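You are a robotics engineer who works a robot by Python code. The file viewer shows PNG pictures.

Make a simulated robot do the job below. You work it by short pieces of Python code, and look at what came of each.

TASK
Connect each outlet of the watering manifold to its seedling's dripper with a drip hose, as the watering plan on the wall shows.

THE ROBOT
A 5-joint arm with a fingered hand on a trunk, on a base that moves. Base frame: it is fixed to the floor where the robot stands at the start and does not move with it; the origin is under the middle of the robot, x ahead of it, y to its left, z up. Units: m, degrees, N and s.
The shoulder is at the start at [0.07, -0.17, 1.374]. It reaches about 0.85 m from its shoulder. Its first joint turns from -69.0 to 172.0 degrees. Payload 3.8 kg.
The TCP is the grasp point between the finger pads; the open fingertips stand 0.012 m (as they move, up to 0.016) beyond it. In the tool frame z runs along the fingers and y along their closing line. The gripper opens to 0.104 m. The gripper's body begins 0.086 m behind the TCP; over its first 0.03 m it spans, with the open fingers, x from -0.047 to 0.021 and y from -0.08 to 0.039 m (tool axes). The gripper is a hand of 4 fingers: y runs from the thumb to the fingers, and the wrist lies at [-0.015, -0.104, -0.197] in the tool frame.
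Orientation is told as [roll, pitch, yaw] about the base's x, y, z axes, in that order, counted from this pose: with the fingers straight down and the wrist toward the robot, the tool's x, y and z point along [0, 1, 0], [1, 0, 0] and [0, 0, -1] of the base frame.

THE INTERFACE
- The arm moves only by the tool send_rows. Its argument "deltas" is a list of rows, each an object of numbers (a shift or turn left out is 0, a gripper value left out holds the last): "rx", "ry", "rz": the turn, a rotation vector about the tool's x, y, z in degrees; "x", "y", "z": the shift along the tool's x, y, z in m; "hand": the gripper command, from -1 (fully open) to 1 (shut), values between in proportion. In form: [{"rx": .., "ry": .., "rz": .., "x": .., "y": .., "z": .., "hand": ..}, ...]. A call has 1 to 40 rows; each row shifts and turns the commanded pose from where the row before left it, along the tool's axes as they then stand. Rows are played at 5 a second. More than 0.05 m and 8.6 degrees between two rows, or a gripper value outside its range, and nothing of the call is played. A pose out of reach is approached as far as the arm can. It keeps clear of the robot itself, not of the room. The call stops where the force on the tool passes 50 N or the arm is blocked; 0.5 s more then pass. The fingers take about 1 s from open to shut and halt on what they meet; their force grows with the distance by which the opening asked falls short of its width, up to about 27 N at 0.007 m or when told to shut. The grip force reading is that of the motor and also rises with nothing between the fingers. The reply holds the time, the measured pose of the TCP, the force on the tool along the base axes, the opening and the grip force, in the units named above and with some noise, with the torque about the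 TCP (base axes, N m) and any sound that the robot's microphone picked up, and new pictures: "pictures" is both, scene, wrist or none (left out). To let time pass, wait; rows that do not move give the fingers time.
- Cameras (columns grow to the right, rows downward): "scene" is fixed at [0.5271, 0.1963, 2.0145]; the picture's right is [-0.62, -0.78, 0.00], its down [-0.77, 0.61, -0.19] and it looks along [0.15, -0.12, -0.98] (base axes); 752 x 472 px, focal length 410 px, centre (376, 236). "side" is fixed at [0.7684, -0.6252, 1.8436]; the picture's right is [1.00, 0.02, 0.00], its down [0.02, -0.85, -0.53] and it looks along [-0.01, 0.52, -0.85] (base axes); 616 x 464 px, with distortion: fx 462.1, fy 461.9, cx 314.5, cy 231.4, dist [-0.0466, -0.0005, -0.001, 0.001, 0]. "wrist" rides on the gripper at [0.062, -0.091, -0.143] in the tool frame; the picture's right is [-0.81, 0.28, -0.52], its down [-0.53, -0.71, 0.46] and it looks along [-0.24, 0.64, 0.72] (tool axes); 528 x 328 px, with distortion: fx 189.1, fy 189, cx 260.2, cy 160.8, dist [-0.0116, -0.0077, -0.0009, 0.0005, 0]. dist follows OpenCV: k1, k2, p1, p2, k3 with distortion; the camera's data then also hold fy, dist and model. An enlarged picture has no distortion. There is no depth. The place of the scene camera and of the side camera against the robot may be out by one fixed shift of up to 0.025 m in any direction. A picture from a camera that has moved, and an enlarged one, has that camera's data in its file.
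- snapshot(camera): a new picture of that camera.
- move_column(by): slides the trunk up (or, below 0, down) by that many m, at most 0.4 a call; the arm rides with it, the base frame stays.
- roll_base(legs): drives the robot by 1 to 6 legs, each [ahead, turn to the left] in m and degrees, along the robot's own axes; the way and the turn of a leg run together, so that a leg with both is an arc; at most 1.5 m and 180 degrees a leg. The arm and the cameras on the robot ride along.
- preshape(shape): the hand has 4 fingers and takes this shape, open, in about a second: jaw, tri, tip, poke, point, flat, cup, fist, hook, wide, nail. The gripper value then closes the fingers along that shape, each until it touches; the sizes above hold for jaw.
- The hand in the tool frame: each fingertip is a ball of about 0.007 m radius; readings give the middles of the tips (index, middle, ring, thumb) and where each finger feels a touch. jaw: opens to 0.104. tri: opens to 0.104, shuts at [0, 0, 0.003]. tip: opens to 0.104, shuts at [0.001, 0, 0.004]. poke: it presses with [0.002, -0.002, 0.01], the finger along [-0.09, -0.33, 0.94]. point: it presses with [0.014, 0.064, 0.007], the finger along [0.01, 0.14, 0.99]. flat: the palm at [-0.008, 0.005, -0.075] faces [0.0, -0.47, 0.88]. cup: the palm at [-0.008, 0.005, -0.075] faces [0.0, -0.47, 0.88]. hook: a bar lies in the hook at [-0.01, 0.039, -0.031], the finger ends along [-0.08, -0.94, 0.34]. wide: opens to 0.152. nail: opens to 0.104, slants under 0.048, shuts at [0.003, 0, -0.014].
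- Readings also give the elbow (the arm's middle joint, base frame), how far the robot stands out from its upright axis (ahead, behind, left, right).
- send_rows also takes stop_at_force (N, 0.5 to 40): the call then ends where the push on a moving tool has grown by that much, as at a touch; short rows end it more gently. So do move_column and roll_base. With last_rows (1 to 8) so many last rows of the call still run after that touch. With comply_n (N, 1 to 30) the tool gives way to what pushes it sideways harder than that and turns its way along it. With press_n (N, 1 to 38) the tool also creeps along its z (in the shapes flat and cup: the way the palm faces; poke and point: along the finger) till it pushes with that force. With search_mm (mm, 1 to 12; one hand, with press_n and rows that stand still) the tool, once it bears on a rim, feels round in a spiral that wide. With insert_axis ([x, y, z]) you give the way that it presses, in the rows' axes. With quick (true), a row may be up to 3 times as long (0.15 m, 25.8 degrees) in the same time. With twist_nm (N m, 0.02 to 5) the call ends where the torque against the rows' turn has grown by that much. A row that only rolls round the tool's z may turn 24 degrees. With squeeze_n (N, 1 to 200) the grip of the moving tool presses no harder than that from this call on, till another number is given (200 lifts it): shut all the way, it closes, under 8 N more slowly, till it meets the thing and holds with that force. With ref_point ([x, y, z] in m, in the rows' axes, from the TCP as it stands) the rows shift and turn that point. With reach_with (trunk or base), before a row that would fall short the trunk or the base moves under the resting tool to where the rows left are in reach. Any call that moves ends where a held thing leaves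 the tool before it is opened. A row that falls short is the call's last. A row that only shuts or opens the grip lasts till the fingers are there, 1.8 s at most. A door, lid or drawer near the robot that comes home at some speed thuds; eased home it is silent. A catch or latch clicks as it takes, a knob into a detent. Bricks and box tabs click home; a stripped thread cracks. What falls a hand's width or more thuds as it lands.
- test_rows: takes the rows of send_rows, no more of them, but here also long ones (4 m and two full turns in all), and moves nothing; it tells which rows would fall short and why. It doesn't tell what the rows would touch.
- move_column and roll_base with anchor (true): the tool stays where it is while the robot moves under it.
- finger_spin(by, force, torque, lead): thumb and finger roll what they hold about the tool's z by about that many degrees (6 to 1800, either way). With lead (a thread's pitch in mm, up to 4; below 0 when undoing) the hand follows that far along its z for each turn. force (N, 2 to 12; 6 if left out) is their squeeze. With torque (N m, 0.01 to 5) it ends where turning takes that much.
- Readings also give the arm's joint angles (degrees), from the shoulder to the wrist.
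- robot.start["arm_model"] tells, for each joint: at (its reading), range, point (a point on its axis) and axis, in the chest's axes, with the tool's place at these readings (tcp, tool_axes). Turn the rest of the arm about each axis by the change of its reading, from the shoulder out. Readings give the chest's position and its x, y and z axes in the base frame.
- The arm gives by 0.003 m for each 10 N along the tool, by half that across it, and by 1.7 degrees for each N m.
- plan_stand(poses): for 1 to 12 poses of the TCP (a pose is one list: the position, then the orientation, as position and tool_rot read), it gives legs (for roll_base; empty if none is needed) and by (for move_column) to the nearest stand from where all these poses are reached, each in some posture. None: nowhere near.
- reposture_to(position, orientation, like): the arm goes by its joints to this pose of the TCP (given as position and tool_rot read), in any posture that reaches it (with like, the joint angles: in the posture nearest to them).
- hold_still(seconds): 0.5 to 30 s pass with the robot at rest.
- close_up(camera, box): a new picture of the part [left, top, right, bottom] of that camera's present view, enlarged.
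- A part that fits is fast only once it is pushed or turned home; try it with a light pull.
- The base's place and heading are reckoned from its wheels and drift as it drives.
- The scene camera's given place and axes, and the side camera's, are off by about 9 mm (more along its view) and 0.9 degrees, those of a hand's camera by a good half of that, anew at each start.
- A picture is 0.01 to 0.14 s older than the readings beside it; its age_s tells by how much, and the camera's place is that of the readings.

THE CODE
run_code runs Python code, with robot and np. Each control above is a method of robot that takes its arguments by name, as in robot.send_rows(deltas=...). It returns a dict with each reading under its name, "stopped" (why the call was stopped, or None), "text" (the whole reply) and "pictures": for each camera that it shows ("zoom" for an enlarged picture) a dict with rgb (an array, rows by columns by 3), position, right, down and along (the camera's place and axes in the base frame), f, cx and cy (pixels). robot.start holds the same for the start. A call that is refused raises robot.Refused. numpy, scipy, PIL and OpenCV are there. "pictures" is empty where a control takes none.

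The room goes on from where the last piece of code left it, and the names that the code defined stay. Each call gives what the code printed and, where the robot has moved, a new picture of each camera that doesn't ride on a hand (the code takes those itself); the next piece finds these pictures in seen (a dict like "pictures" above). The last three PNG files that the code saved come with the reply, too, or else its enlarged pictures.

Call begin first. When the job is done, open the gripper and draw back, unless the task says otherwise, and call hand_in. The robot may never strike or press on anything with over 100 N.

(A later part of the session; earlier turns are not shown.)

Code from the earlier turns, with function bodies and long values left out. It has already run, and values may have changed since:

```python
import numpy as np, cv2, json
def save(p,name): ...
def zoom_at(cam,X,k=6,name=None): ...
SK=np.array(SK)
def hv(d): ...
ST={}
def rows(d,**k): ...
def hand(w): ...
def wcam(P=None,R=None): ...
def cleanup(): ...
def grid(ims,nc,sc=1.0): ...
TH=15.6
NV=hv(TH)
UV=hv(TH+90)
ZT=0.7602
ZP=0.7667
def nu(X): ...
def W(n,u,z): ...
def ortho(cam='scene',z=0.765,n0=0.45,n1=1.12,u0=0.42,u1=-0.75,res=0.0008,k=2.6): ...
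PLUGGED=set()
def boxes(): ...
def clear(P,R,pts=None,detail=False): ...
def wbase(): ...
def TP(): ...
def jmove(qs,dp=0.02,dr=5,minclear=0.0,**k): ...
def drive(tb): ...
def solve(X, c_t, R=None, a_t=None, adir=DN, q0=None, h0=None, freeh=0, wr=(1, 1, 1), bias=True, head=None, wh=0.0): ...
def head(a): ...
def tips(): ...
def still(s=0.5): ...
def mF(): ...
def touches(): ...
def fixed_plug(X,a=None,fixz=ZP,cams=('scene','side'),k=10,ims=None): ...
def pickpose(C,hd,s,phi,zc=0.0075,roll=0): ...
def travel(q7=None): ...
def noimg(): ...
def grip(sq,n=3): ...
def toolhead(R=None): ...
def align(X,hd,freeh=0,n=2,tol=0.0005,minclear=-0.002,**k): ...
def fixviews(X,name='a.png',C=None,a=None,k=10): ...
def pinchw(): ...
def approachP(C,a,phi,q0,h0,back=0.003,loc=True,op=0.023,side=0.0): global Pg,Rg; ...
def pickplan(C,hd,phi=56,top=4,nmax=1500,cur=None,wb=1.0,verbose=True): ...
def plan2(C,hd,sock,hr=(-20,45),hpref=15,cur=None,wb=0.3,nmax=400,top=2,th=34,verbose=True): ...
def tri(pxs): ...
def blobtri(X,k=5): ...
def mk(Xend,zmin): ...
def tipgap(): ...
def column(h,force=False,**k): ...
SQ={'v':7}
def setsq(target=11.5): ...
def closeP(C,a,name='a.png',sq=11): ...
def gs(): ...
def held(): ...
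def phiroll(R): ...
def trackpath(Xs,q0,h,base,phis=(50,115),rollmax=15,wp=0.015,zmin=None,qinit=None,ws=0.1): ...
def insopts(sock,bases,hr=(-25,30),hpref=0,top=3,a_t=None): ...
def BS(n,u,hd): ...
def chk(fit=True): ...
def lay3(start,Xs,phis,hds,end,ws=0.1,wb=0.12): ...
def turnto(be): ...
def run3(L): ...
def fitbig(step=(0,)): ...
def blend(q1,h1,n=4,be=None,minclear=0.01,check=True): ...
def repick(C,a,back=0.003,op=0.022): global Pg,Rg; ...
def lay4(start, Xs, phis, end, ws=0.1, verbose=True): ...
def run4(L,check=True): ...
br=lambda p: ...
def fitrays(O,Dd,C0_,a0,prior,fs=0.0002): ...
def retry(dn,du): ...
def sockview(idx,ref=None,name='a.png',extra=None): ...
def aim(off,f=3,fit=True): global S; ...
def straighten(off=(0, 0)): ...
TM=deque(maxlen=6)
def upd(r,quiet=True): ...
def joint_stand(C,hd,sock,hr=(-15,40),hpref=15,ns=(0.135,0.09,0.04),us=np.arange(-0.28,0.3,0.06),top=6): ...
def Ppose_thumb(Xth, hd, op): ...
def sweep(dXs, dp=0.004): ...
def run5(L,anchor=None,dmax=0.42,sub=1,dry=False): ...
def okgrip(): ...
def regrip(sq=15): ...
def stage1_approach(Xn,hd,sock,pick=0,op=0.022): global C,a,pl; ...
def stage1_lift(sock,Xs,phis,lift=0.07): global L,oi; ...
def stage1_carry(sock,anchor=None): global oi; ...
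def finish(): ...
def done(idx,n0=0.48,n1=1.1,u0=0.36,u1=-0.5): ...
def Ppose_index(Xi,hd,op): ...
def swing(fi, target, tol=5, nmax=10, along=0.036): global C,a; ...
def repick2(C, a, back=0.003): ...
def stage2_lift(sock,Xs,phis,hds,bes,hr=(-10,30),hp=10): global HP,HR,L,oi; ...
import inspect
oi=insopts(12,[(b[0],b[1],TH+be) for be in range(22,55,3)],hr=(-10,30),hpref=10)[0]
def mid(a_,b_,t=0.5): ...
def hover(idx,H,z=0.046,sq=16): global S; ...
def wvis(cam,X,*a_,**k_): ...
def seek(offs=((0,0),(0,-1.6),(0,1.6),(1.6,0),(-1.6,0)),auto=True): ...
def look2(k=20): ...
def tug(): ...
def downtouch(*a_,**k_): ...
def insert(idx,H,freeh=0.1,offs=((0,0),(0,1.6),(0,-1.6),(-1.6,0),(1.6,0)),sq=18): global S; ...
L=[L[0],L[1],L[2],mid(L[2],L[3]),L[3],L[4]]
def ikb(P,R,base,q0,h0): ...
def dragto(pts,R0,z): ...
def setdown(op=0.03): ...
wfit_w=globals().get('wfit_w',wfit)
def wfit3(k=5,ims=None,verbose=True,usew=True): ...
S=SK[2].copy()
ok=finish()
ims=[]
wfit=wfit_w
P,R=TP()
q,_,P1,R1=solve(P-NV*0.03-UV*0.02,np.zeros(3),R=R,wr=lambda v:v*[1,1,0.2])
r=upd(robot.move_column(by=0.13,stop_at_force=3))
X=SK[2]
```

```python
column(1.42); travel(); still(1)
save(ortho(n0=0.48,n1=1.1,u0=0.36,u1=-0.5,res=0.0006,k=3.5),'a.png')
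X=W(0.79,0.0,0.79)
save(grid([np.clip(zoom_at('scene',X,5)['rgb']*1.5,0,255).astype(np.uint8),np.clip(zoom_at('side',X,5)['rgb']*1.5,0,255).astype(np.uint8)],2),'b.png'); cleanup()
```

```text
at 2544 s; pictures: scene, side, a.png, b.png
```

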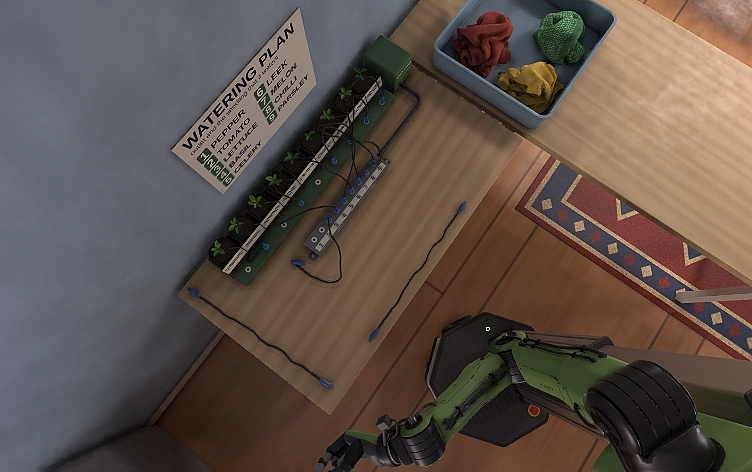

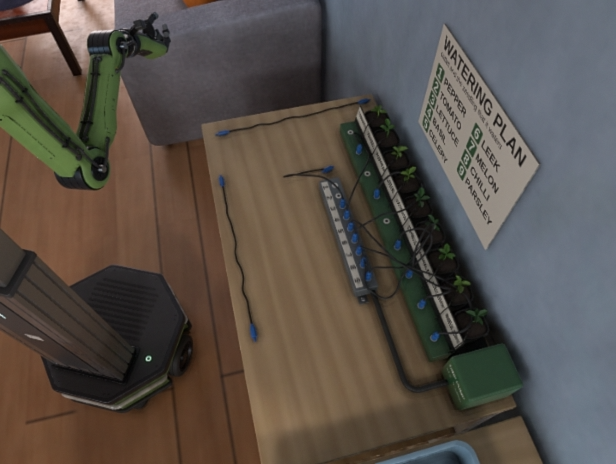

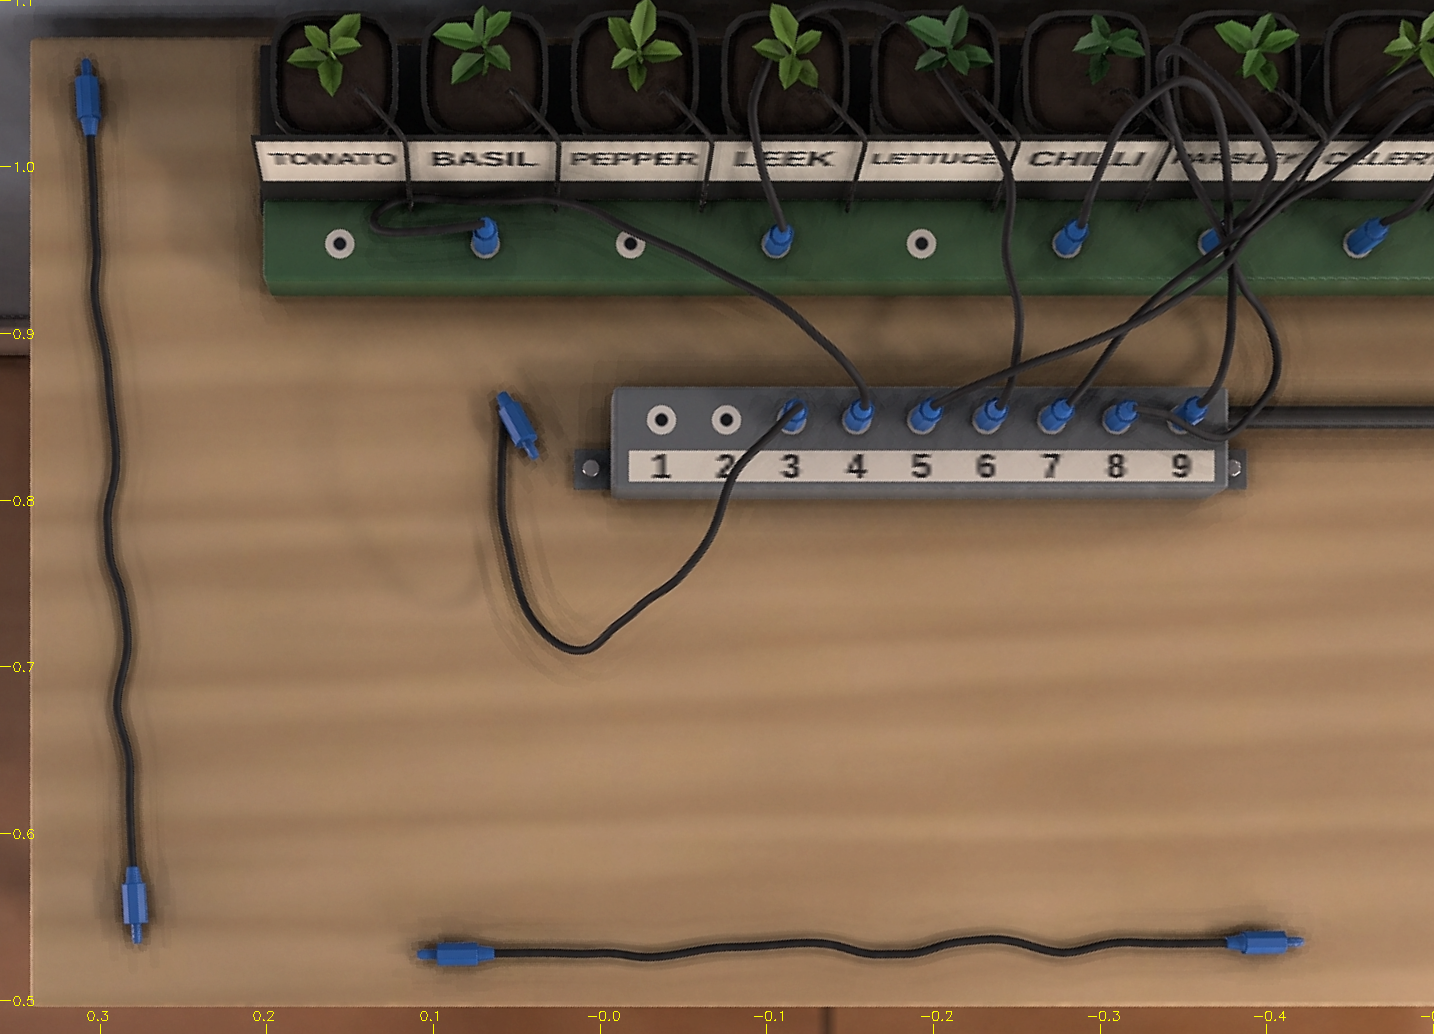

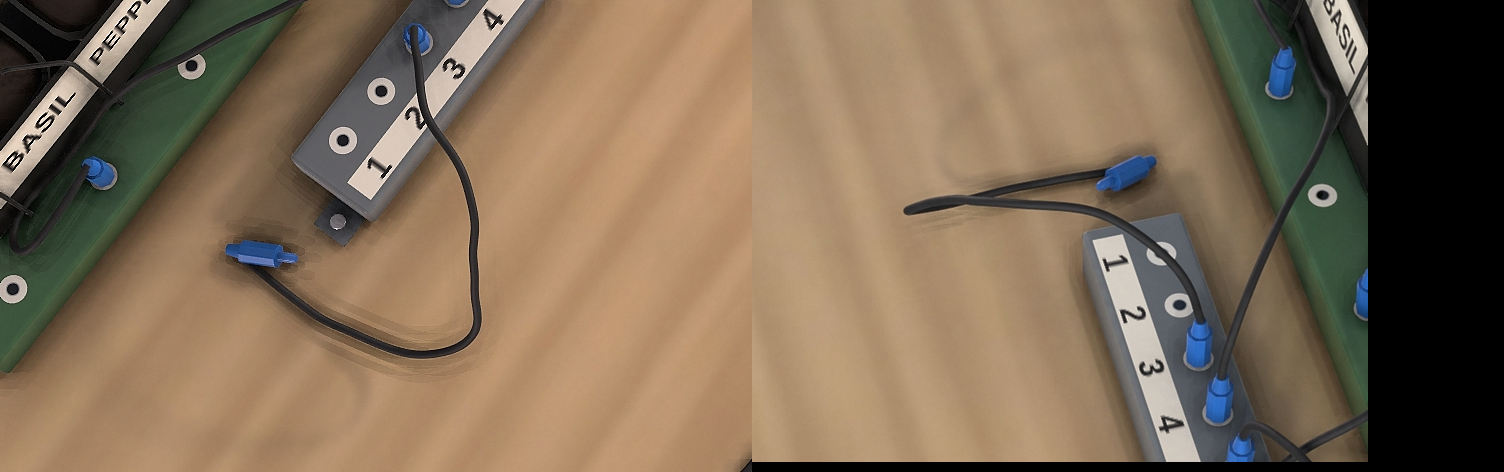

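```python
C,a=fixed_plug(W(0.845,0.05,ZP),hv(TH-152))
for (n_,u_,hd) in [(0.835,0.045,-100),(0.82,0.045,-75),(0.80,0.05,-50),(0.77,0.055,-20),(0.72,0.06,0)]:
    Cn=W(n_,u_,ZP); P_,R_=pickpose(Cn,TH+hd,-1,56); print((n_,u_,hd),'hand clear',clear(P_,R_,None,True),'cam',nu(wcam(P_,R_)[0]).round(3) if False else nu(P_+R_@np.array([0.062,-0.091,-0.143])).round(3))
    o=joint_stand(Cn,hd,13,hr=(-5,25),hpref=10,us=np.arange(-0.1,0.5,0.06),ns=(0.04,0.09,0.135),top=2)
noimg()
```

```text
plug [0.8443 0.0495 0.7669] head -151.9 el 0.6 good 0.52 bad 0.16 ['scene', 'side']
(0.835, 0.045, -100) hand clear (np.float64(0.006270558118687495), (np.int64(0), np.int64(0))) cam [0.773 0.213 0.798]
cost 1.19 n,u 0.090 -0.10 pick hd 91 h 1.12 q [ 14.  62.  34. -92.  39.] | hd 53 H 8 h 1.15 q [ 21.  53.  62. -80. 128.]
cost 1.21 n,u 0.090 -0.04 pick hd 89 h 1.16 q [ 11.  59.  30. -86.  42.] | hd 46 H 9 h 1.11 q [ 26.  52.  65. -81. 119.]
(0.82, 0.045, -75) hand clear (np.float64(0.006270558118687495), (np.int64(0), np.int64(0))) cam [0.692 0.171 0.798]
cost 1.25 n,u 0.040 -0.04 pick hd 78 h 1.11 q [  0.  62.  68. -87.  31.] | hd 53 H 6 h 0.99 q [ 42.  62.  52. -83. 109.]
cost 1.28 n,u 0.040 -0.10 pick hd 86 h 1.13 q [  2.  61.  57. -83.  33.] | hd 60 H 8 h 1.15 q [ 29.  57.  38. -66. 125.]
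(0.8, 0.05, -50) hand clear (np.float64(0.006270558118687495), (np.int64(0), np.int64(0))) cam [0.631 0.111 0.798]
cost 1.32 n,u 0.090 -0.10 pick hd 74 h 1.10 q [-17.  66. 105. -90.  34.] | hd 53 H 8 h 1.15 q [ 21.  53.  62. -80. 128.]
cost 1.38 n,u 0.040 -0.10 pick hd 77 h 1.11 q [-10.  65.  86. -77.  29.] | hd 60 H 8 h 1.15 q [ 29.  57.  38. -66. 125.]
(0.77, 0.055, -20) hand clear (np.float64(0.006270558118687495), (np.int64(0), np.int64(0))) cam [0.593 0.023 0.798]
cost 0.79 n,u 0.135 0.08 pick hd 31 h 1.29 q [ -4.  19.  85. -19. -47.] | hd 32 H 9 h 1.11 q [ 26.  48.  72. -78. 111.]
cost 0.84 n,u 0.135 0.14 pick hd 31 h 1.30 q [ -7.  23.  82. -13. -42.] | hd 25 H 10 h 1.03 q [ 40.  46.  70. -80.  97.]
(0.72, 0.06, 0) hand clear (np.float64(0.006270558118687495), (np.int64(0), np.int64(0))) cam [ 0.565 -0.031  0.798]
cost 0.80 n,u 0.135 -0.04 pick hd 48 h 1.30 q [-15.  22.  91. -14. -44.] | hd 46 H 9 h 1.19 q [ 12.  50.  71. -78. 130.]
cost 0.83 n,u 0.090 -0.10 pick hd 52 h 1.27 q [-10.  27.  89. -18. -38.] | hd 53 H 8 h 1.15 q [ 21.  53.  62. -80. 128.]
at 2544 s; pictures: z.png
```

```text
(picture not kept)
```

```python
op=0.06; K=C-a*0.022; Xi=K+a*0.007+hv(TH+head(a)+90)*0.0145
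Cq,aq=Ppose_index(Xi,-78,op); P_,R_=pickpose(Cq,TH-78,-1,56); print('index',nu(Xi).round(3),'thumb',nu(Cq-hv(TH-78+90)*0.037).round(3),clear(P_,R_,None,True))
o=joint_stand(Cq,-78,13,hr=(-5,25),hpref=10,us=np.arange(-0.16,0.1,0.04),ns=(0.04,0.07,0.1),top=4); pl=o[0]
drive(pl['base']); TM.clear()
approachP(Cq,aq,56,pl['q'],pl['h'],back=0,op=op)
P,R=TP(); print('index',nu(P+R@tips()[0]).round(4),'thumb',nu(P+R@tips()[1]).round(4))
fixviews(C,'a.png',C,a,k=8); cleanup()
```

```text
index [0.864 0.044 0.767] thumb [0.792 0.028 0.767] (np.float64(0.00628479123653459), (np.int64(0), np.int64(0)))
cost 1.17 n,u 0.040 -0.08 pick hd 82 h 1.11 q [  4.  62.  57. -84.  31.] | hd 53 H 11 h 1.03 q [ 39.  58.  54. -80. 111.]
cost 1.18 n,u 0.070 -0.16 pick hd 91 h 1.16 q [  2.  59.  52. -86.  38.] | hd 60 H 9 h 1.15 q [ 23.  55.  54. -78. 130.]
cost 1.20 n,u 0.040 -0.12 pick hd 87 h 1.10 q [  8.  63.  51. -83.  30.] | hd 60 H 7 h 1.11 q [ 31.  58.  44. -74. 123.]
cost 1.20 n,u 0.070 -0.12 pick hd 87 h 1.16 q [  0.  59.  56. -85.  38.] | hd 53 H 11 h 1.07 q [ 30.  55.  63. -85. 118.]
legs [[0.0, 81.889], [-0.038, 0.0], [0.0, -63.512]]
pick q [  1.  61.  58. -84.  35.] h 1.138 rot err (tool) [ 0. -0.  0.] clear (np.float64(0.006270085702813297), (np.int64(0), np.int64(0)))
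look [ 14.  60.  41. -80.  42.] 5
loc 5 of 5 shift [-0.0017  0.0022 -0.0056] rms 0.4 pose fix [-0.0006  0.0009 -0.0933] [ 0.0198 -0.0077  0.0005] OD [-0.0026  0.009   2.3909]
over: err [ 0.7 -2.5 14.9] rot [ 0.1 -0.3 -0.1] F [0.  0.1 0.3]
index [0.8657 0.0399 0.7821] thumb [0.7923 0.0249 0.7833]
at 2575 s; pictures: scene, side, a.png
```

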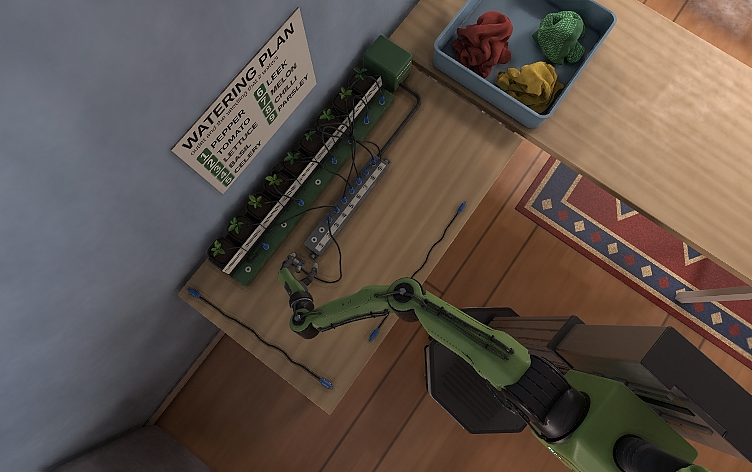

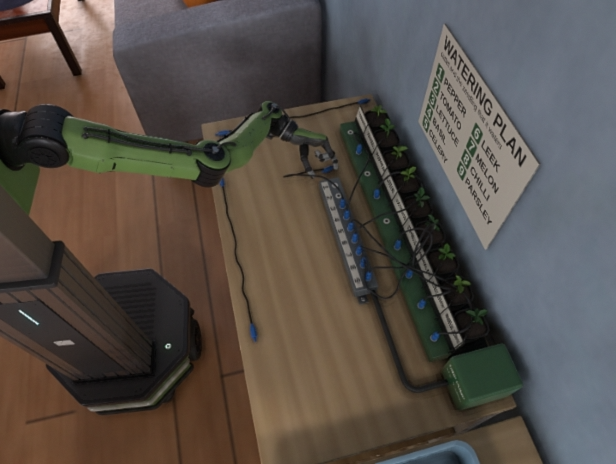

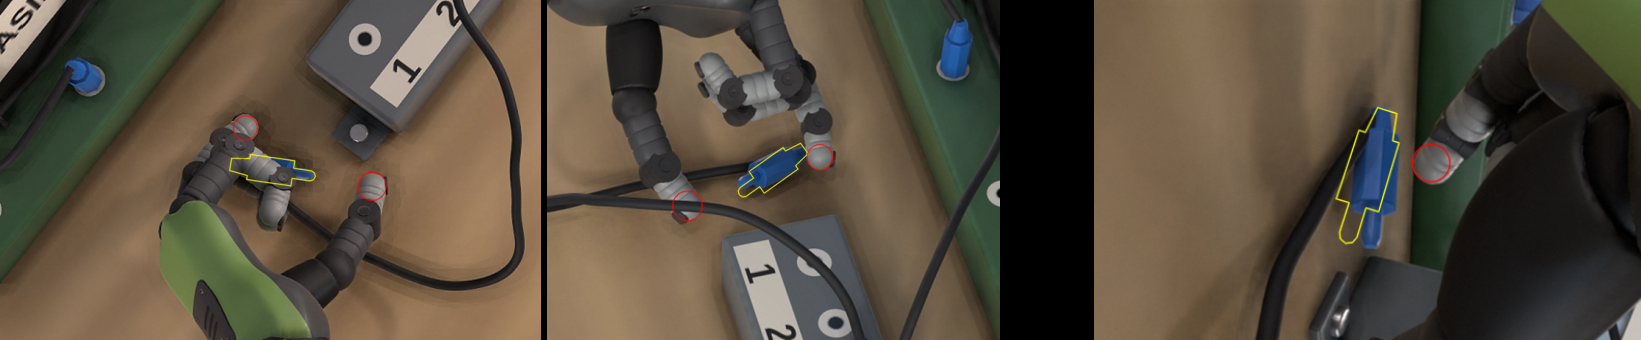

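```python
r=upd(robot.move_column(by=float(ZT+0.0092-pinchw()[2]),stop_at_force=2.5)); still(); touches(); print(mF(),(pinchw()[2]-ZT)*1000)
for dirn,L_ in [(105,0.012),(130,0.009),(150,0.008)]:
    r=sweep([hv(TH+dirn)*L_]); x=fixed_plug(C+hv(TH+dirn)*0.003,hv(TH+head(a)+12))
    if x is not None: C,a=x
fixviews(C,'a.png',C,a,k=8); cleanup()
```

```text
[-0.36  0.01  0.03] 10.61030701402077
attitude err [-0.3  1.1 -0.6] low point 2.8
plug [0.8433 0.0541 0.7672] head -140.7 el 0.8 good 0.56 bad 0.04 ['scene', 'side']
attitude err [-0.1  0.4 -0.2] low point 1.4
plug [0.8369 0.0619 0.7664] head -137.3 el -0.5 good 0.79 bad 0.00 ['scene', 'side']
attitude err [-0.  0. -0.] low point 1.3
plug [0.8318 0.0662 0.7664] head -135.4 el -0.5 good 0.75 bad 0.00 ['scene', 'side']
at 2581 s; pictures: scene, side, a.png
```

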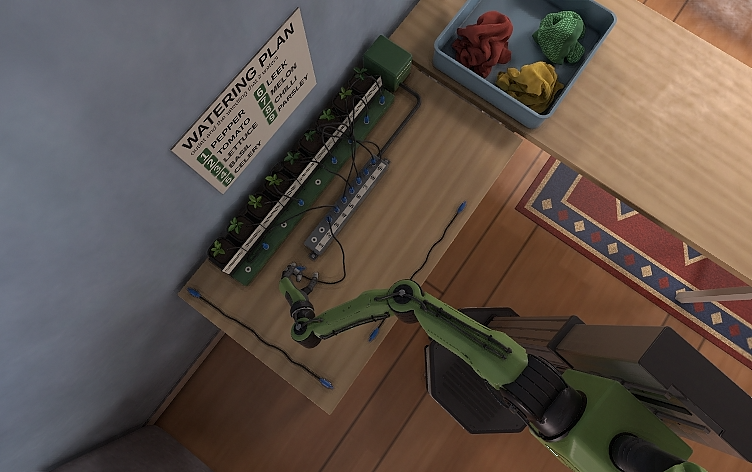

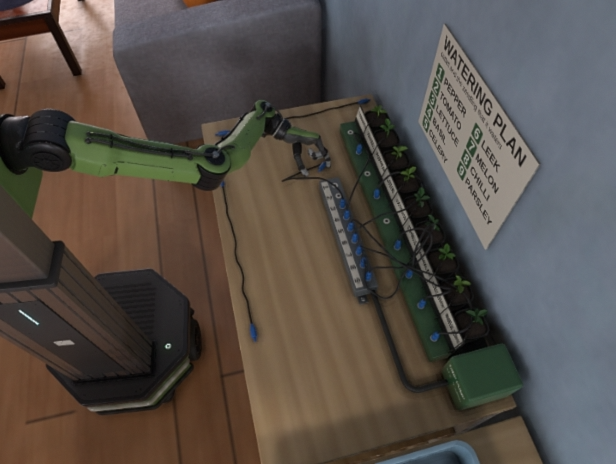

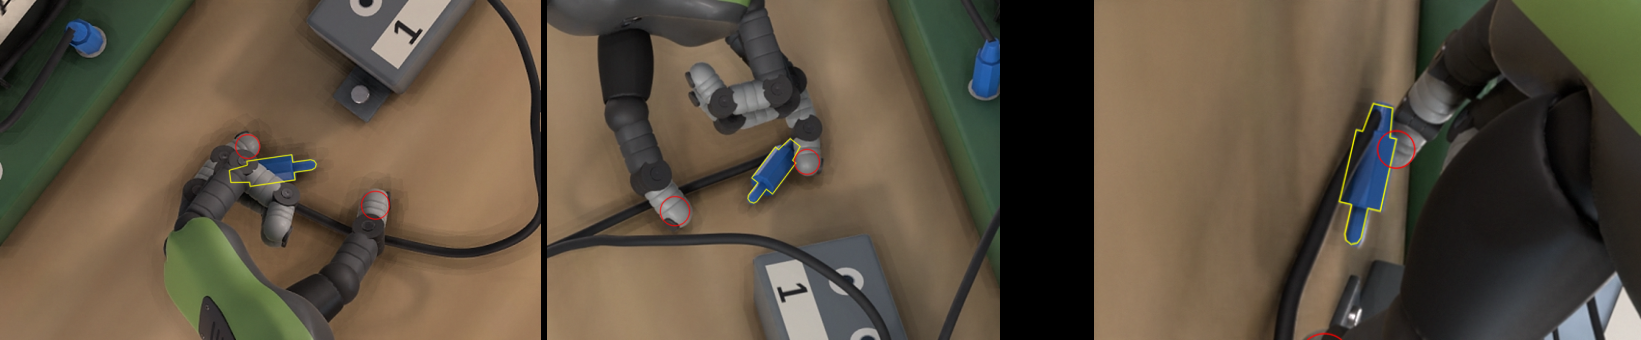

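```python
sweep([NV*0.016-UV*0.002]); rows([{'hand':hand(0.045)},{},{}],squeeze_n=200); still(); touches()
C,a=fixed_plug(C,a); K=C-a*0.022; Xth=K+a*0.040-hv(TH+head(a)+90)*0.0125
P,R=TP(); T=P+R@tips()[1]; print('thumb',nu(T).round(3),'to',nu(Xth).round(3))
d=(Xth-T)*[1,1,0]; sweep([d*0.5,d])
try: swing(1,-88,nmax=7,along=0.040)
except AssertionError as e: print('stop',e)
fixviews(C,'a.png',C,a,k=8); cleanup()
```

```text
attitude err [-0.2  0.9 -0.5] low point 2.9
plug [0.8318 0.0663 0.7665] head -135.2 el -0.4 good 0.80 bad 0.00 ['scene', 'side']
thumb [0.798 0.049 0.77 ] to [0.81  0.062 0.766]
attitude err [-0.8  2.5 -1.4] low point 0.7
attitude err [ 0.2 -0.6  0.3] low point 1.0
plug [0.8361 0.0648 0.7665] head -116.5 el -0.4 good 0.72 bad 0.00 ['scene', 'side']
attitude err [-0.2  0.5 -0.3] low point 0.9
plug [0.8416 0.064  0.7665] head -98.6 el -0.2 good 0.67 bad 0.00 ['scene', 'side']
attitude err [-0.  0. -0.] low point 0.9
plug [0.8429 0.0642 0.7665] head -95.0 el -0.1 good 0.64 bad 0.00 ['scene', 'side']
attitude err [-0.1  0.3 -0.2] low point 0.9
plug [0.8436 0.0645 0.7665] head -92.5 el -0.1 good 0.69 bad 0.00 ['scene', 'side']
at 2593 s; pictures: scene, side, a.png
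```

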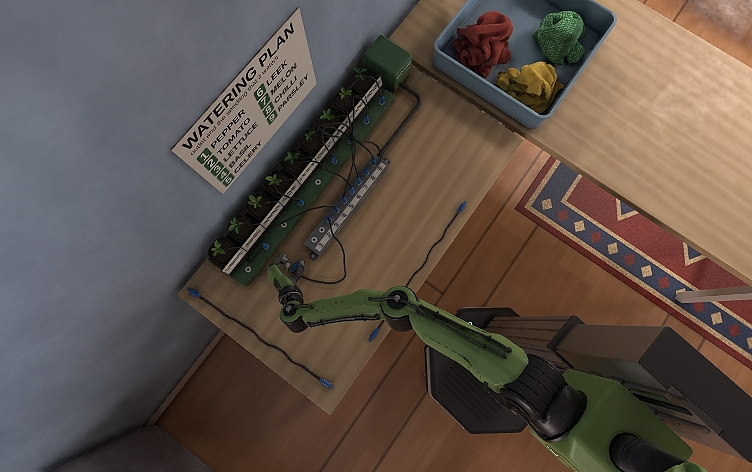

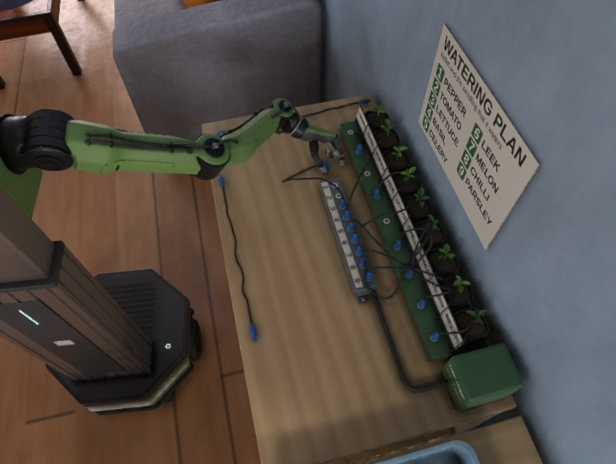

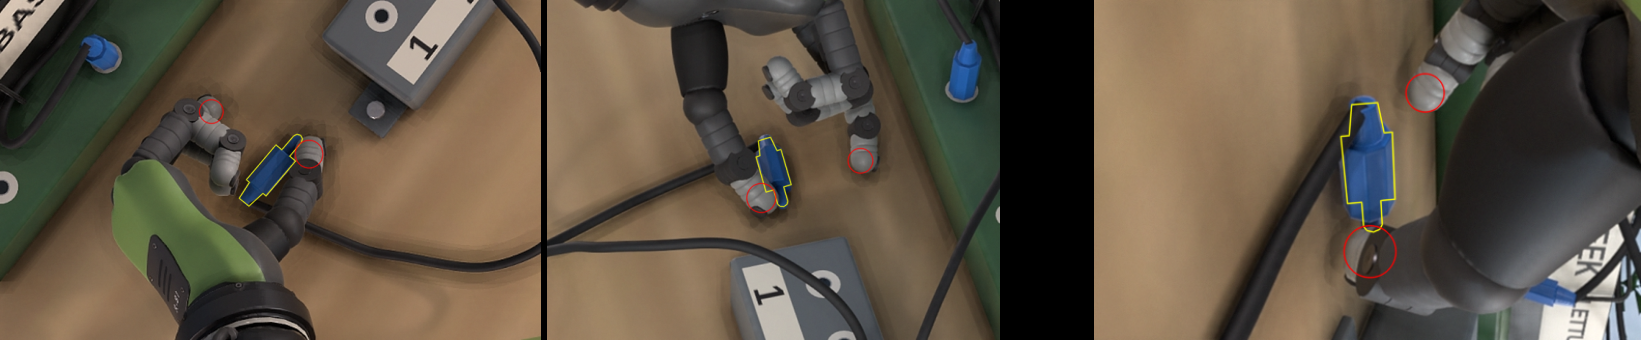

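```python
try: swing(1,-72,nmax=5,along=0.040)
except AssertionError as e: print('stop',e)
sweep([hv(TH+head(a)-90)*0.005]); column(ST['h']+0.05); still()
C,a=fixed_plug(C,a)
nb,q_,h_=repick2(C,a,0.003); print(nb)
if nb is not None: column(1.42); travel(); drive(nb)
TM.clear(); approachP(C,a,56,q_,h_,back=0.003,op=0.022,loc=nb is not None)
C,a=fixed_plug(C,a); fixviews(C,'a.png',C,a); cleanup()
```

```text
attitude err [-0.4  0.7 -0.4] low point 0.8
plug [0.8472 0.0654 0.7666] head -82.7 el -0.1 good 0.54 bad 0.00 ['scene', 'side']
attitude err [-0.1  0.2 -0.1] low point 0.7
plug [0.8483 0.0659 0.7666] head -79.6 el -0.1 good 0.56 bad 0.00 ['scene', 'side']
attitude err [-0.3  0.5 -0.3] low point 0.7
plug [0.8498 0.0671 0.7666] head -75.5 el -0.1 good 0.53 bad 0.00 ['scene', 'side']
attitude err [ 0.3 -0.7  0.4] low point 1.1
plug [0.8498 0.0669 0.7666] head -76.0 el -0.1 good 0.63 bad 0.00 ['scene', 'side']
(np.float64(0.6419414586253874), array([  9.0553,  64.7083,  59.2708, -86.7729,  25.636 ]), np.float64(1.067005605234635), np.float64(0.0009293725722275854))
None
pick q [  9.  65.  59. -87.  26.] h 1.067 rot err (tool) [-0.  0. -0.] clear (np.float64(0.006273309582236606), (np.int64(0), np.int64(0)))
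over: err [ 0.  -0.4 14.8] rot [-0.1 -0.  -0.2] F [0.3 0.1 0.1]
plug [0.8498 0.0671 0.7665] head -75.9 el -0.0 good 0.88 bad 0.00 ['scene', 'side']
at 2610 s; pictures: scene, side, a.png
```

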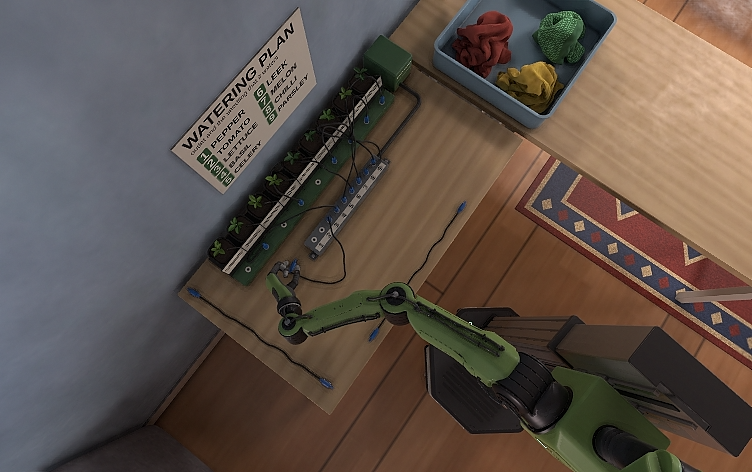

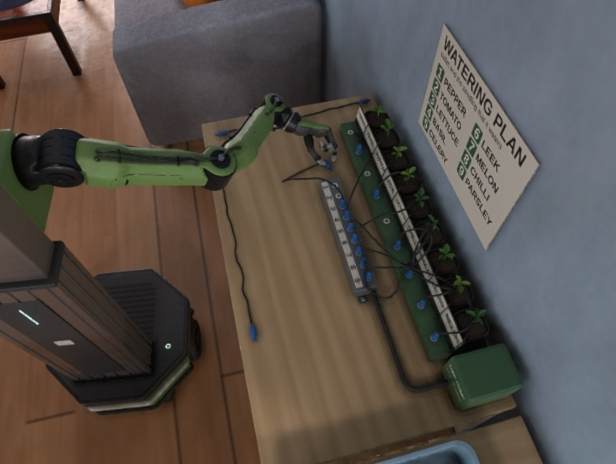

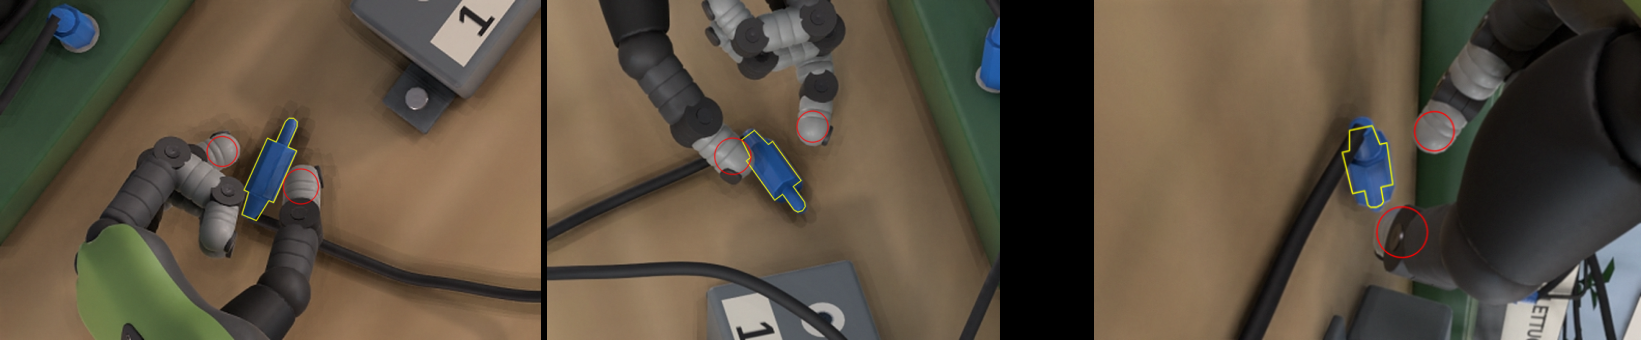

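```python
if stage2_lift(13,[W(.835,.06,.91),W(.81,.03,1.05),W(.82,-.05,1.13),W(.88,-.15,1.08),W(.92,-.185,.96)],[52,46,36,16,-14],[-90,-118,-148,-164,-168],range(44,68,3),hr=(-5,25)): run5(L,2,dry=True)
```

```text
down: pinch h 7.4 F [-0.1  0.7  1.1] stop
touch [([3.2, 20.6, 13.1], 'z -0.0'), None, None, None]
touch [([2.2, 8.9, 7.9], 'z 4.1'), None, None, ([-0.5, -7.1, 2.7], 'z 9.2')]
g 5.3 F [0.15 0.11 1.43]
hand c [-0.1  0.9  5.6] ay 0.004 theta -34.3 good 0.50 bad 0.00 | el 0.5 head -76 | g 5.3 delta idx 0.1 th 1.7 along -1.3
hand c [-0.1  0.2  4.7] ay -0.025 theta -35.9 good 0.47 bad 0.00 | el 2.1 head -77 | g 2.6 delta idx -0.4 th 1.3 along -1.8
squeeze asked 23.3 got 10.8 w 11.1 tips dx 1.4 dz 2.1
hand c [ 0.4 -0.4  3.9] ay -0.022 theta -35.9 good 0.47 bad 0.00 | el 2.1 head -77 | g 10.8 delta idx -0.9 th 1.4 along -0.9
touch [([1.0, 6.4, 4.1], 'z 11.1'), None, None, ([0.2, -7.0, 3.3], 'z 12.2')]
delta 0.3
True tips d [ 1.4 24.2  2.1] w 11.1 g 10.8
hand c [ 0.7 -0.5  3.4] ay -0.013 theta -35.5 good 0.51 bad 0.00 | el 1.7 head -77 | g 10.7 delta idx -1.0 th 1.4 along -0.3
tips d [ 1.4 24.2  2.1] w 11.1 g 10.7 [0.85  0.068 0.821]
   cost 0.61 base n,u [ 0.038 -0.078] hd 53 | H 11 h 1.03 q [ 38.  58.  53. -79. 110.] cond 0.27 clear 0.018
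   cost 0.61 base n,u [ 0.038 -0.078] hd 53 | H 11 h 1.00 q [ 41.  59.  54. -82. 107.] cond 0.27 clear 0.017
   cost 0.64 base n,u [ 0.038 -0.078] hd 53 | H 11 h 1.06 q [ 36.  57.  51. -75. 112.] cond 0.26 clear 0.017
[ 17.  62.  55. -92.  35.] h 1.22 beta 81 X [0.834 0.061 0.913] phi 45 roll 3 plug head -91 el -9 clear 0.111
[  26.   60.   50. -103.   47.] h 1.36 beta 78 X [0.811 0.03  1.053] phi 36 roll 2 plug head -113 el -18 clear 0.184
[  33.   61.   44. -105.   62.] h 1.42 beta 72 X [ 0.821 -0.05   1.132] phi 26 roll 5 plug head -135 el -29 clear 0.205
[ 37.  66.  43. -97.  79.] h 1.32 beta 65 X [ 0.878 -0.15   1.083] phi 3 roll 10 plug head -144 el -50 clear 0.169
[ 39.  63.  47. -88.  95.] h 1.19 beta 59 X [ 0.917 -0.185  0.963] phi -18 roll 7 plug head -145 el -71 clear 0.071
[ 38.  58.  53. -79. 110.] h 1.08 beta 53 X [ 0.942 -0.187  0.86 ] phi -36 roll 1 plug head 7 el -90 clear 0.018
1 [((1, 2, 0), np.float64(0.218), np.float64(0.1))]
1 [((0, 2, 1), np.float64(0.277), np.float64(0.126))]
1 [((0, 2, 1), np.float64(0.318), np.float64(0.188))]
1 [((1, 2, 0), np.float64(0.273), np.float64(0.169))]
1 [((1, 2, 0), np.float64(0.188), np.float64(0.071))]
1 [((1, 2, 0), np.float64(0.177), np.float64(0.018))]
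at 2620 s; pictures: scene, side, a.png
```

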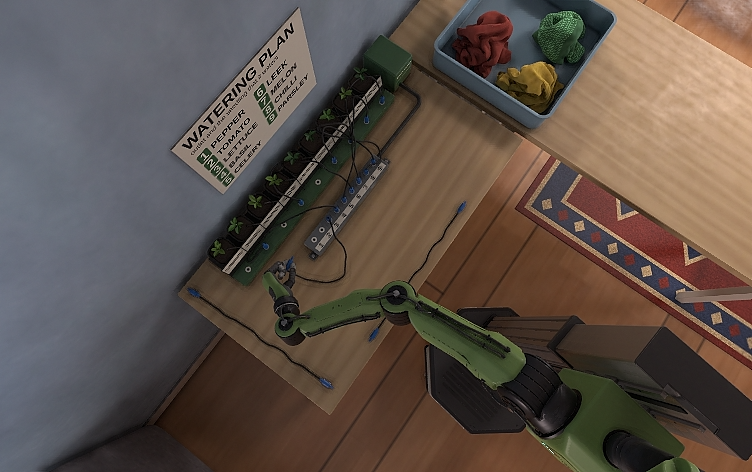

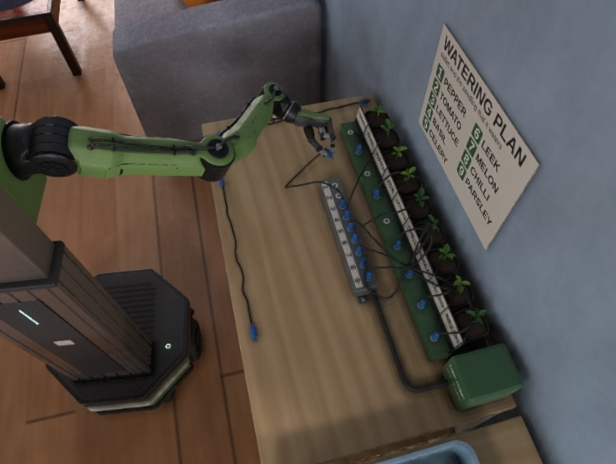

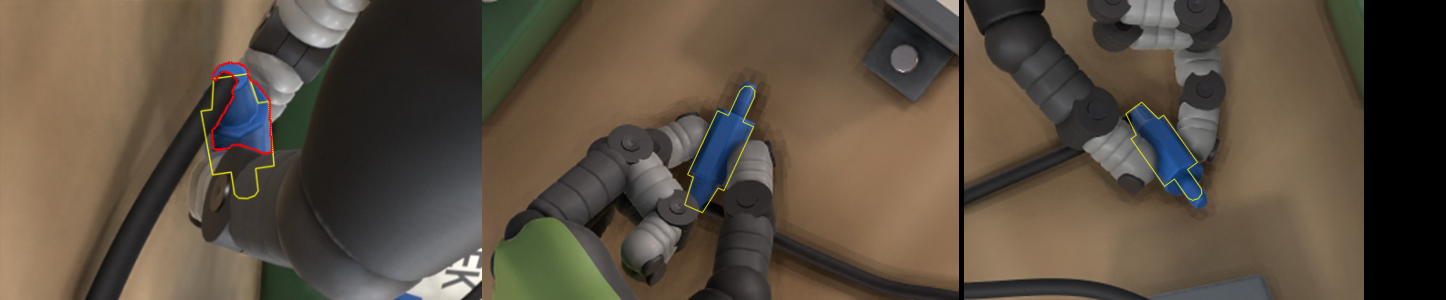

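```python
def hoseview(X=None,k=3.2,name='a.png'):
    X=(pinchw()+SK[2])/2 if X is None else X
    p=robot.snapshot(camera='wrist')['pictures']['wrist']
    ims=[zoom_at('scene',X,k)['rgb'],zoom_at('side',X,k)['rgb'],p['rgb']]
    save(grid([np.clip(cv2.resize(i,(int(i.shape[1]*370/i.shape[0]),370),interpolation=cv2.INTER_AREA)*1.45,0,255).astype(np.uint8) for i in ims],3),name); cleanup()
run5(L[:3],2); still(0.5); wfit(); hoseview()
```

```text
tips d [ 1.  23.8  1.8] w 11.1 g 10.0 [0.834 0.061 0.91 ]
tips d [ 1.6 23.9  0.9] w 8.7 g 10.5 [0.812 0.027 1.05 ]
tips d [ 1.6 23.9  0.9] w 8.7 g 10.3 [ 0.821 -0.048  1.129]
hand c [ 1.8 -1.6  2.7] ay 0.035 theta -32.5 good 0.49 bad 0.05 | el -31.4 head -131 | g 10.2 delta idx -0.4 th 1.4 along 1.5
at 2635 s; pictures: scene, side, a.png
```

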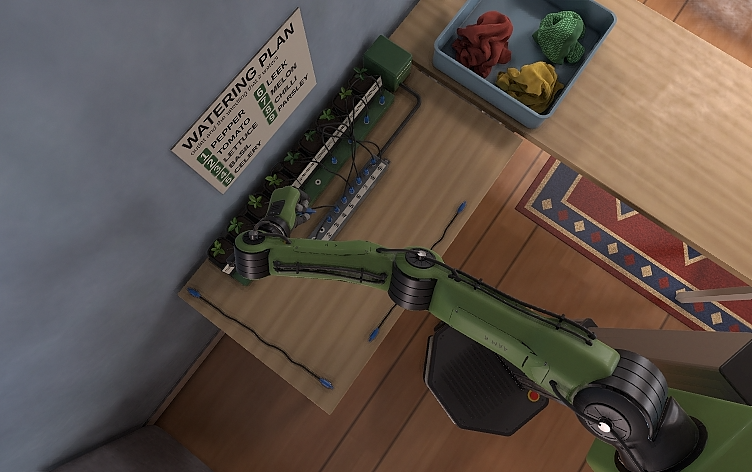

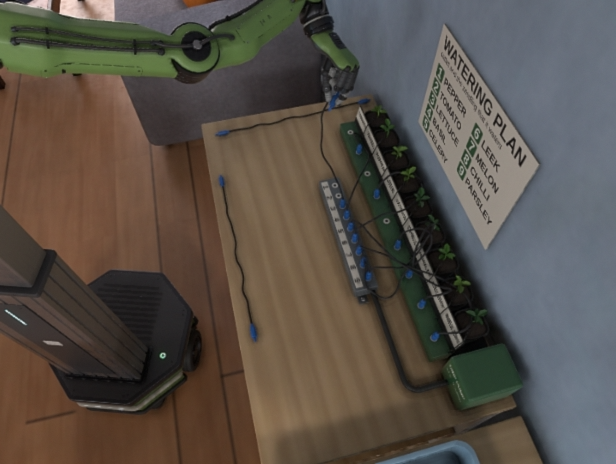

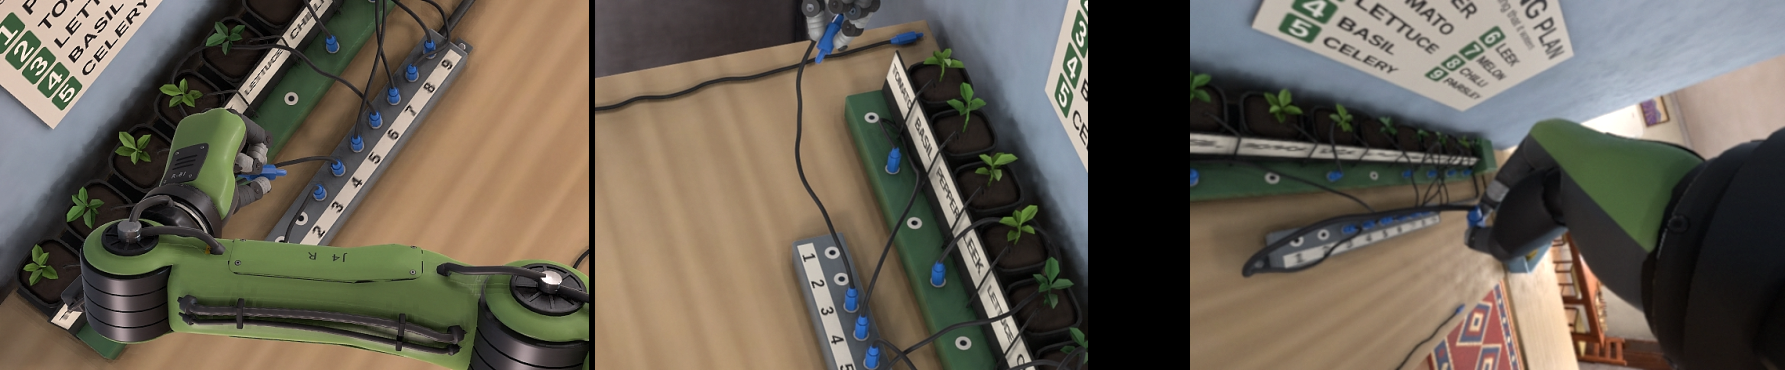

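```python
b=wbase()
L2=lay3((ST['q'],ST['h'],b[2]-TH),[W(.87,-.06,1.18),W(.94,-.10,1.17),W(1.01,-.15,1.12),W(1.015,-.18,1.02),W(.975,-.186,.95)],[18,0,-25,-36,-36],[-140,-150,-160,-168,-168],(oi['q2'],oi['h2']+0.05,oi['base'][2]-TH),ws=0.05,wb=0.05)
run5(L2,2,dry=True)
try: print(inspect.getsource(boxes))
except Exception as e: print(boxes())
noimg()
```

```text
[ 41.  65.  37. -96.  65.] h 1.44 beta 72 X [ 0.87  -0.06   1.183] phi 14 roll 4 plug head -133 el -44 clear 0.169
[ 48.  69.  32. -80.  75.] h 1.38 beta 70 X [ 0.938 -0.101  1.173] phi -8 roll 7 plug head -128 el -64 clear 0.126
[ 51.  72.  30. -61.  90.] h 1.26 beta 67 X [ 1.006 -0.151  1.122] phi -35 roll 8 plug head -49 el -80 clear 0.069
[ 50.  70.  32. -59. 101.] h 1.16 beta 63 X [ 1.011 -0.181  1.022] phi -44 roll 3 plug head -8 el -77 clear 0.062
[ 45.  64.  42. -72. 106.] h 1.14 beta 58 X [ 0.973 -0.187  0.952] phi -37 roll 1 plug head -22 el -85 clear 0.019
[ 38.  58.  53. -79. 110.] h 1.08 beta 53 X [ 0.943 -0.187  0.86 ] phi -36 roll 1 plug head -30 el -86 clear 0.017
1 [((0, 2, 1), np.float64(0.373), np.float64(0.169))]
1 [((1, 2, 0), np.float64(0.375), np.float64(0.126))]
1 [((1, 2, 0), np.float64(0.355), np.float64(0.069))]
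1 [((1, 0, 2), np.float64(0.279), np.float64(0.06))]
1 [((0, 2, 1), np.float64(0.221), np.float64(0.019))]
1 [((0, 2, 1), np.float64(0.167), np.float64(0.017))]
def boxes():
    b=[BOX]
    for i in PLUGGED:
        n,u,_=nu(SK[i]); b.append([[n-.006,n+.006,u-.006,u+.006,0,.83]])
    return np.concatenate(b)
at 2635 s; pictures: z.png
```

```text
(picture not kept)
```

```python
run5(L2[:3],2); still(0.8); fitbig((0,-12)); hoseview()
```

```text
tips d [ 1.3 23.   1.1] w 9.2 g 10.3 [ 0.868 -0.054  1.18 ]
tips d [ 0.3 23.1  2. ] w 8.7 g 10.2 [ 0.939 -0.1    1.17 ]
tips d [ 1.5 18.9  0.2] w 9.2 g 10.5 [ 1.008 -0.151  1.119]
hand c [ 1.9 -0.7  2.4] ay 0.004 theta -36.5 good 0.52 bad 0.00 | el -81.9 head -74 | g 10.4 delta idx 0.5 th 1.6 along 1.2
at 2650 s; pictures: scene, side, a.png
```

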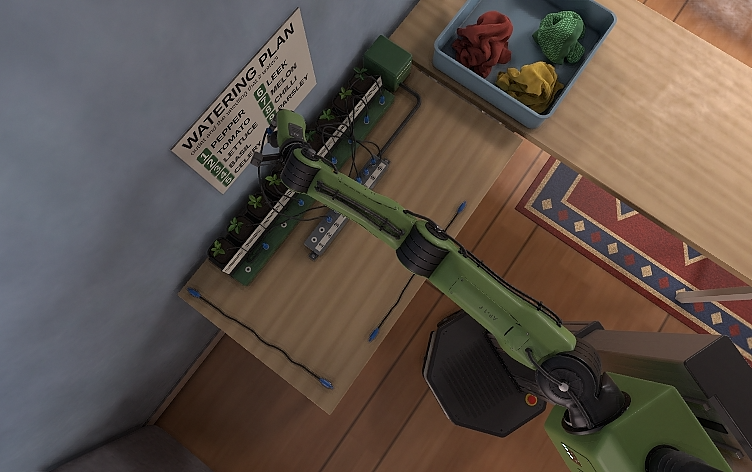

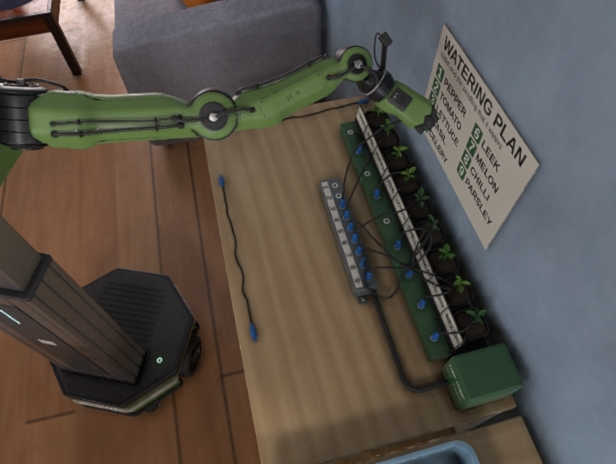

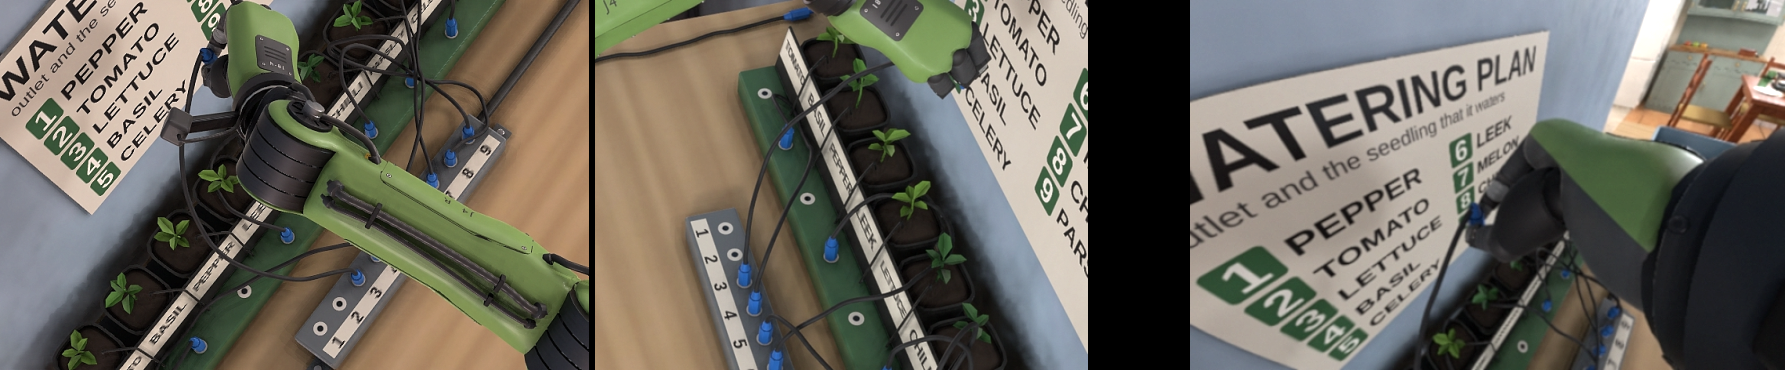

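```python
b=wbase()
L3=lay3((ST['q'],ST['h'],b[2]-TH),[W(1.0,-.23,1.13),W(1.0,-.30,1.10),W(1.01,-.285,1.03),W(1.0,-.23,.99),W(.972,-.195,.95)],[-32,-32,-36,-36,-36],[-165,-170,-170,-168,-168],(oi['q2'],oi['h2']+0.05,oi['base'][2]-TH),ws=0.05,wb=0.05)
run5(L3,2,dry=True)
run5(L3[:3],2); still(0.8); fitbig((0,-12)); hoseview()
```

```text
[ 54.  74.  25. -60.  93.] h 1.27 beta 64 X [ 0.997 -0.231  1.132] phi -37 roll 5 plug head -67 el -85 clear 0.081
[ 53.  76.  23. -54.  95.] h 1.23 beta 61 X [ 0.996 -0.3    1.102] phi -42 roll 6 plug head -38 el -82 clear 0.085
[ 51.  73.  26. -52.  99.] h 1.16 beta 60 X [ 1.005 -0.285  1.031] phi -45 roll 5 plug head -18 el -80 clear 0.073
[ 49.  68.  33. -61. 102.] h 1.15 beta 59 X [ 0.997 -0.231  0.992] phi -42 roll 2 plug head -13 el -84 clear 0.036
[ 45.  63.  43. -72. 106.] h 1.14 beta 56 X [ 0.97  -0.196  0.952] phi -37 roll 1 plug head -39 el -89 clear 0.022
[ 38.  58.  53. -79. 110.] h 1.08 beta 53 X [ 0.942 -0.187  0.86 ] phi -36 roll 1 plug head -122 el -89 clear 0.017
1 [((0, 1, 2), np.float64(0.378), np.float64(0.074))]
1 [((1, 2, 0), np.float64(0.381), np.float64(0.081))]
1 [((1, 0, 2), np.float64(0.333), np.float64(0.07))]
1 [((0, 1, 2), np.float64(0.27), np.float64(0.036))]
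1 [((0, 2, 1), np.float64(0.217), np.float64(0.02))]
1 [((0, 2, 1), np.float64(0.17), np.float64(0.017))]
tips d [ 1.  15.9 -0.3] w 3.7 g 21.4 [ 0.999 -0.23   1.132]
Traceback (most recent call last):
  File "code280", line 4, in <module>
    run5(L3[:3],2); still(0.8); fitbig((0,-12)); hoseview()
    ~~~~^^^^^^^^^^
  File "code187", line 26, in run5
    chk(False); cur=tgt
    ~~~^^^^^^^
  File "code139", line 3, in chk
    print(gs(),nu(pinchw()).round(3)); assert okgrip()
                                              ~~~~~~^^
AssertionError
at 2655 s; pictures: scene, side
```

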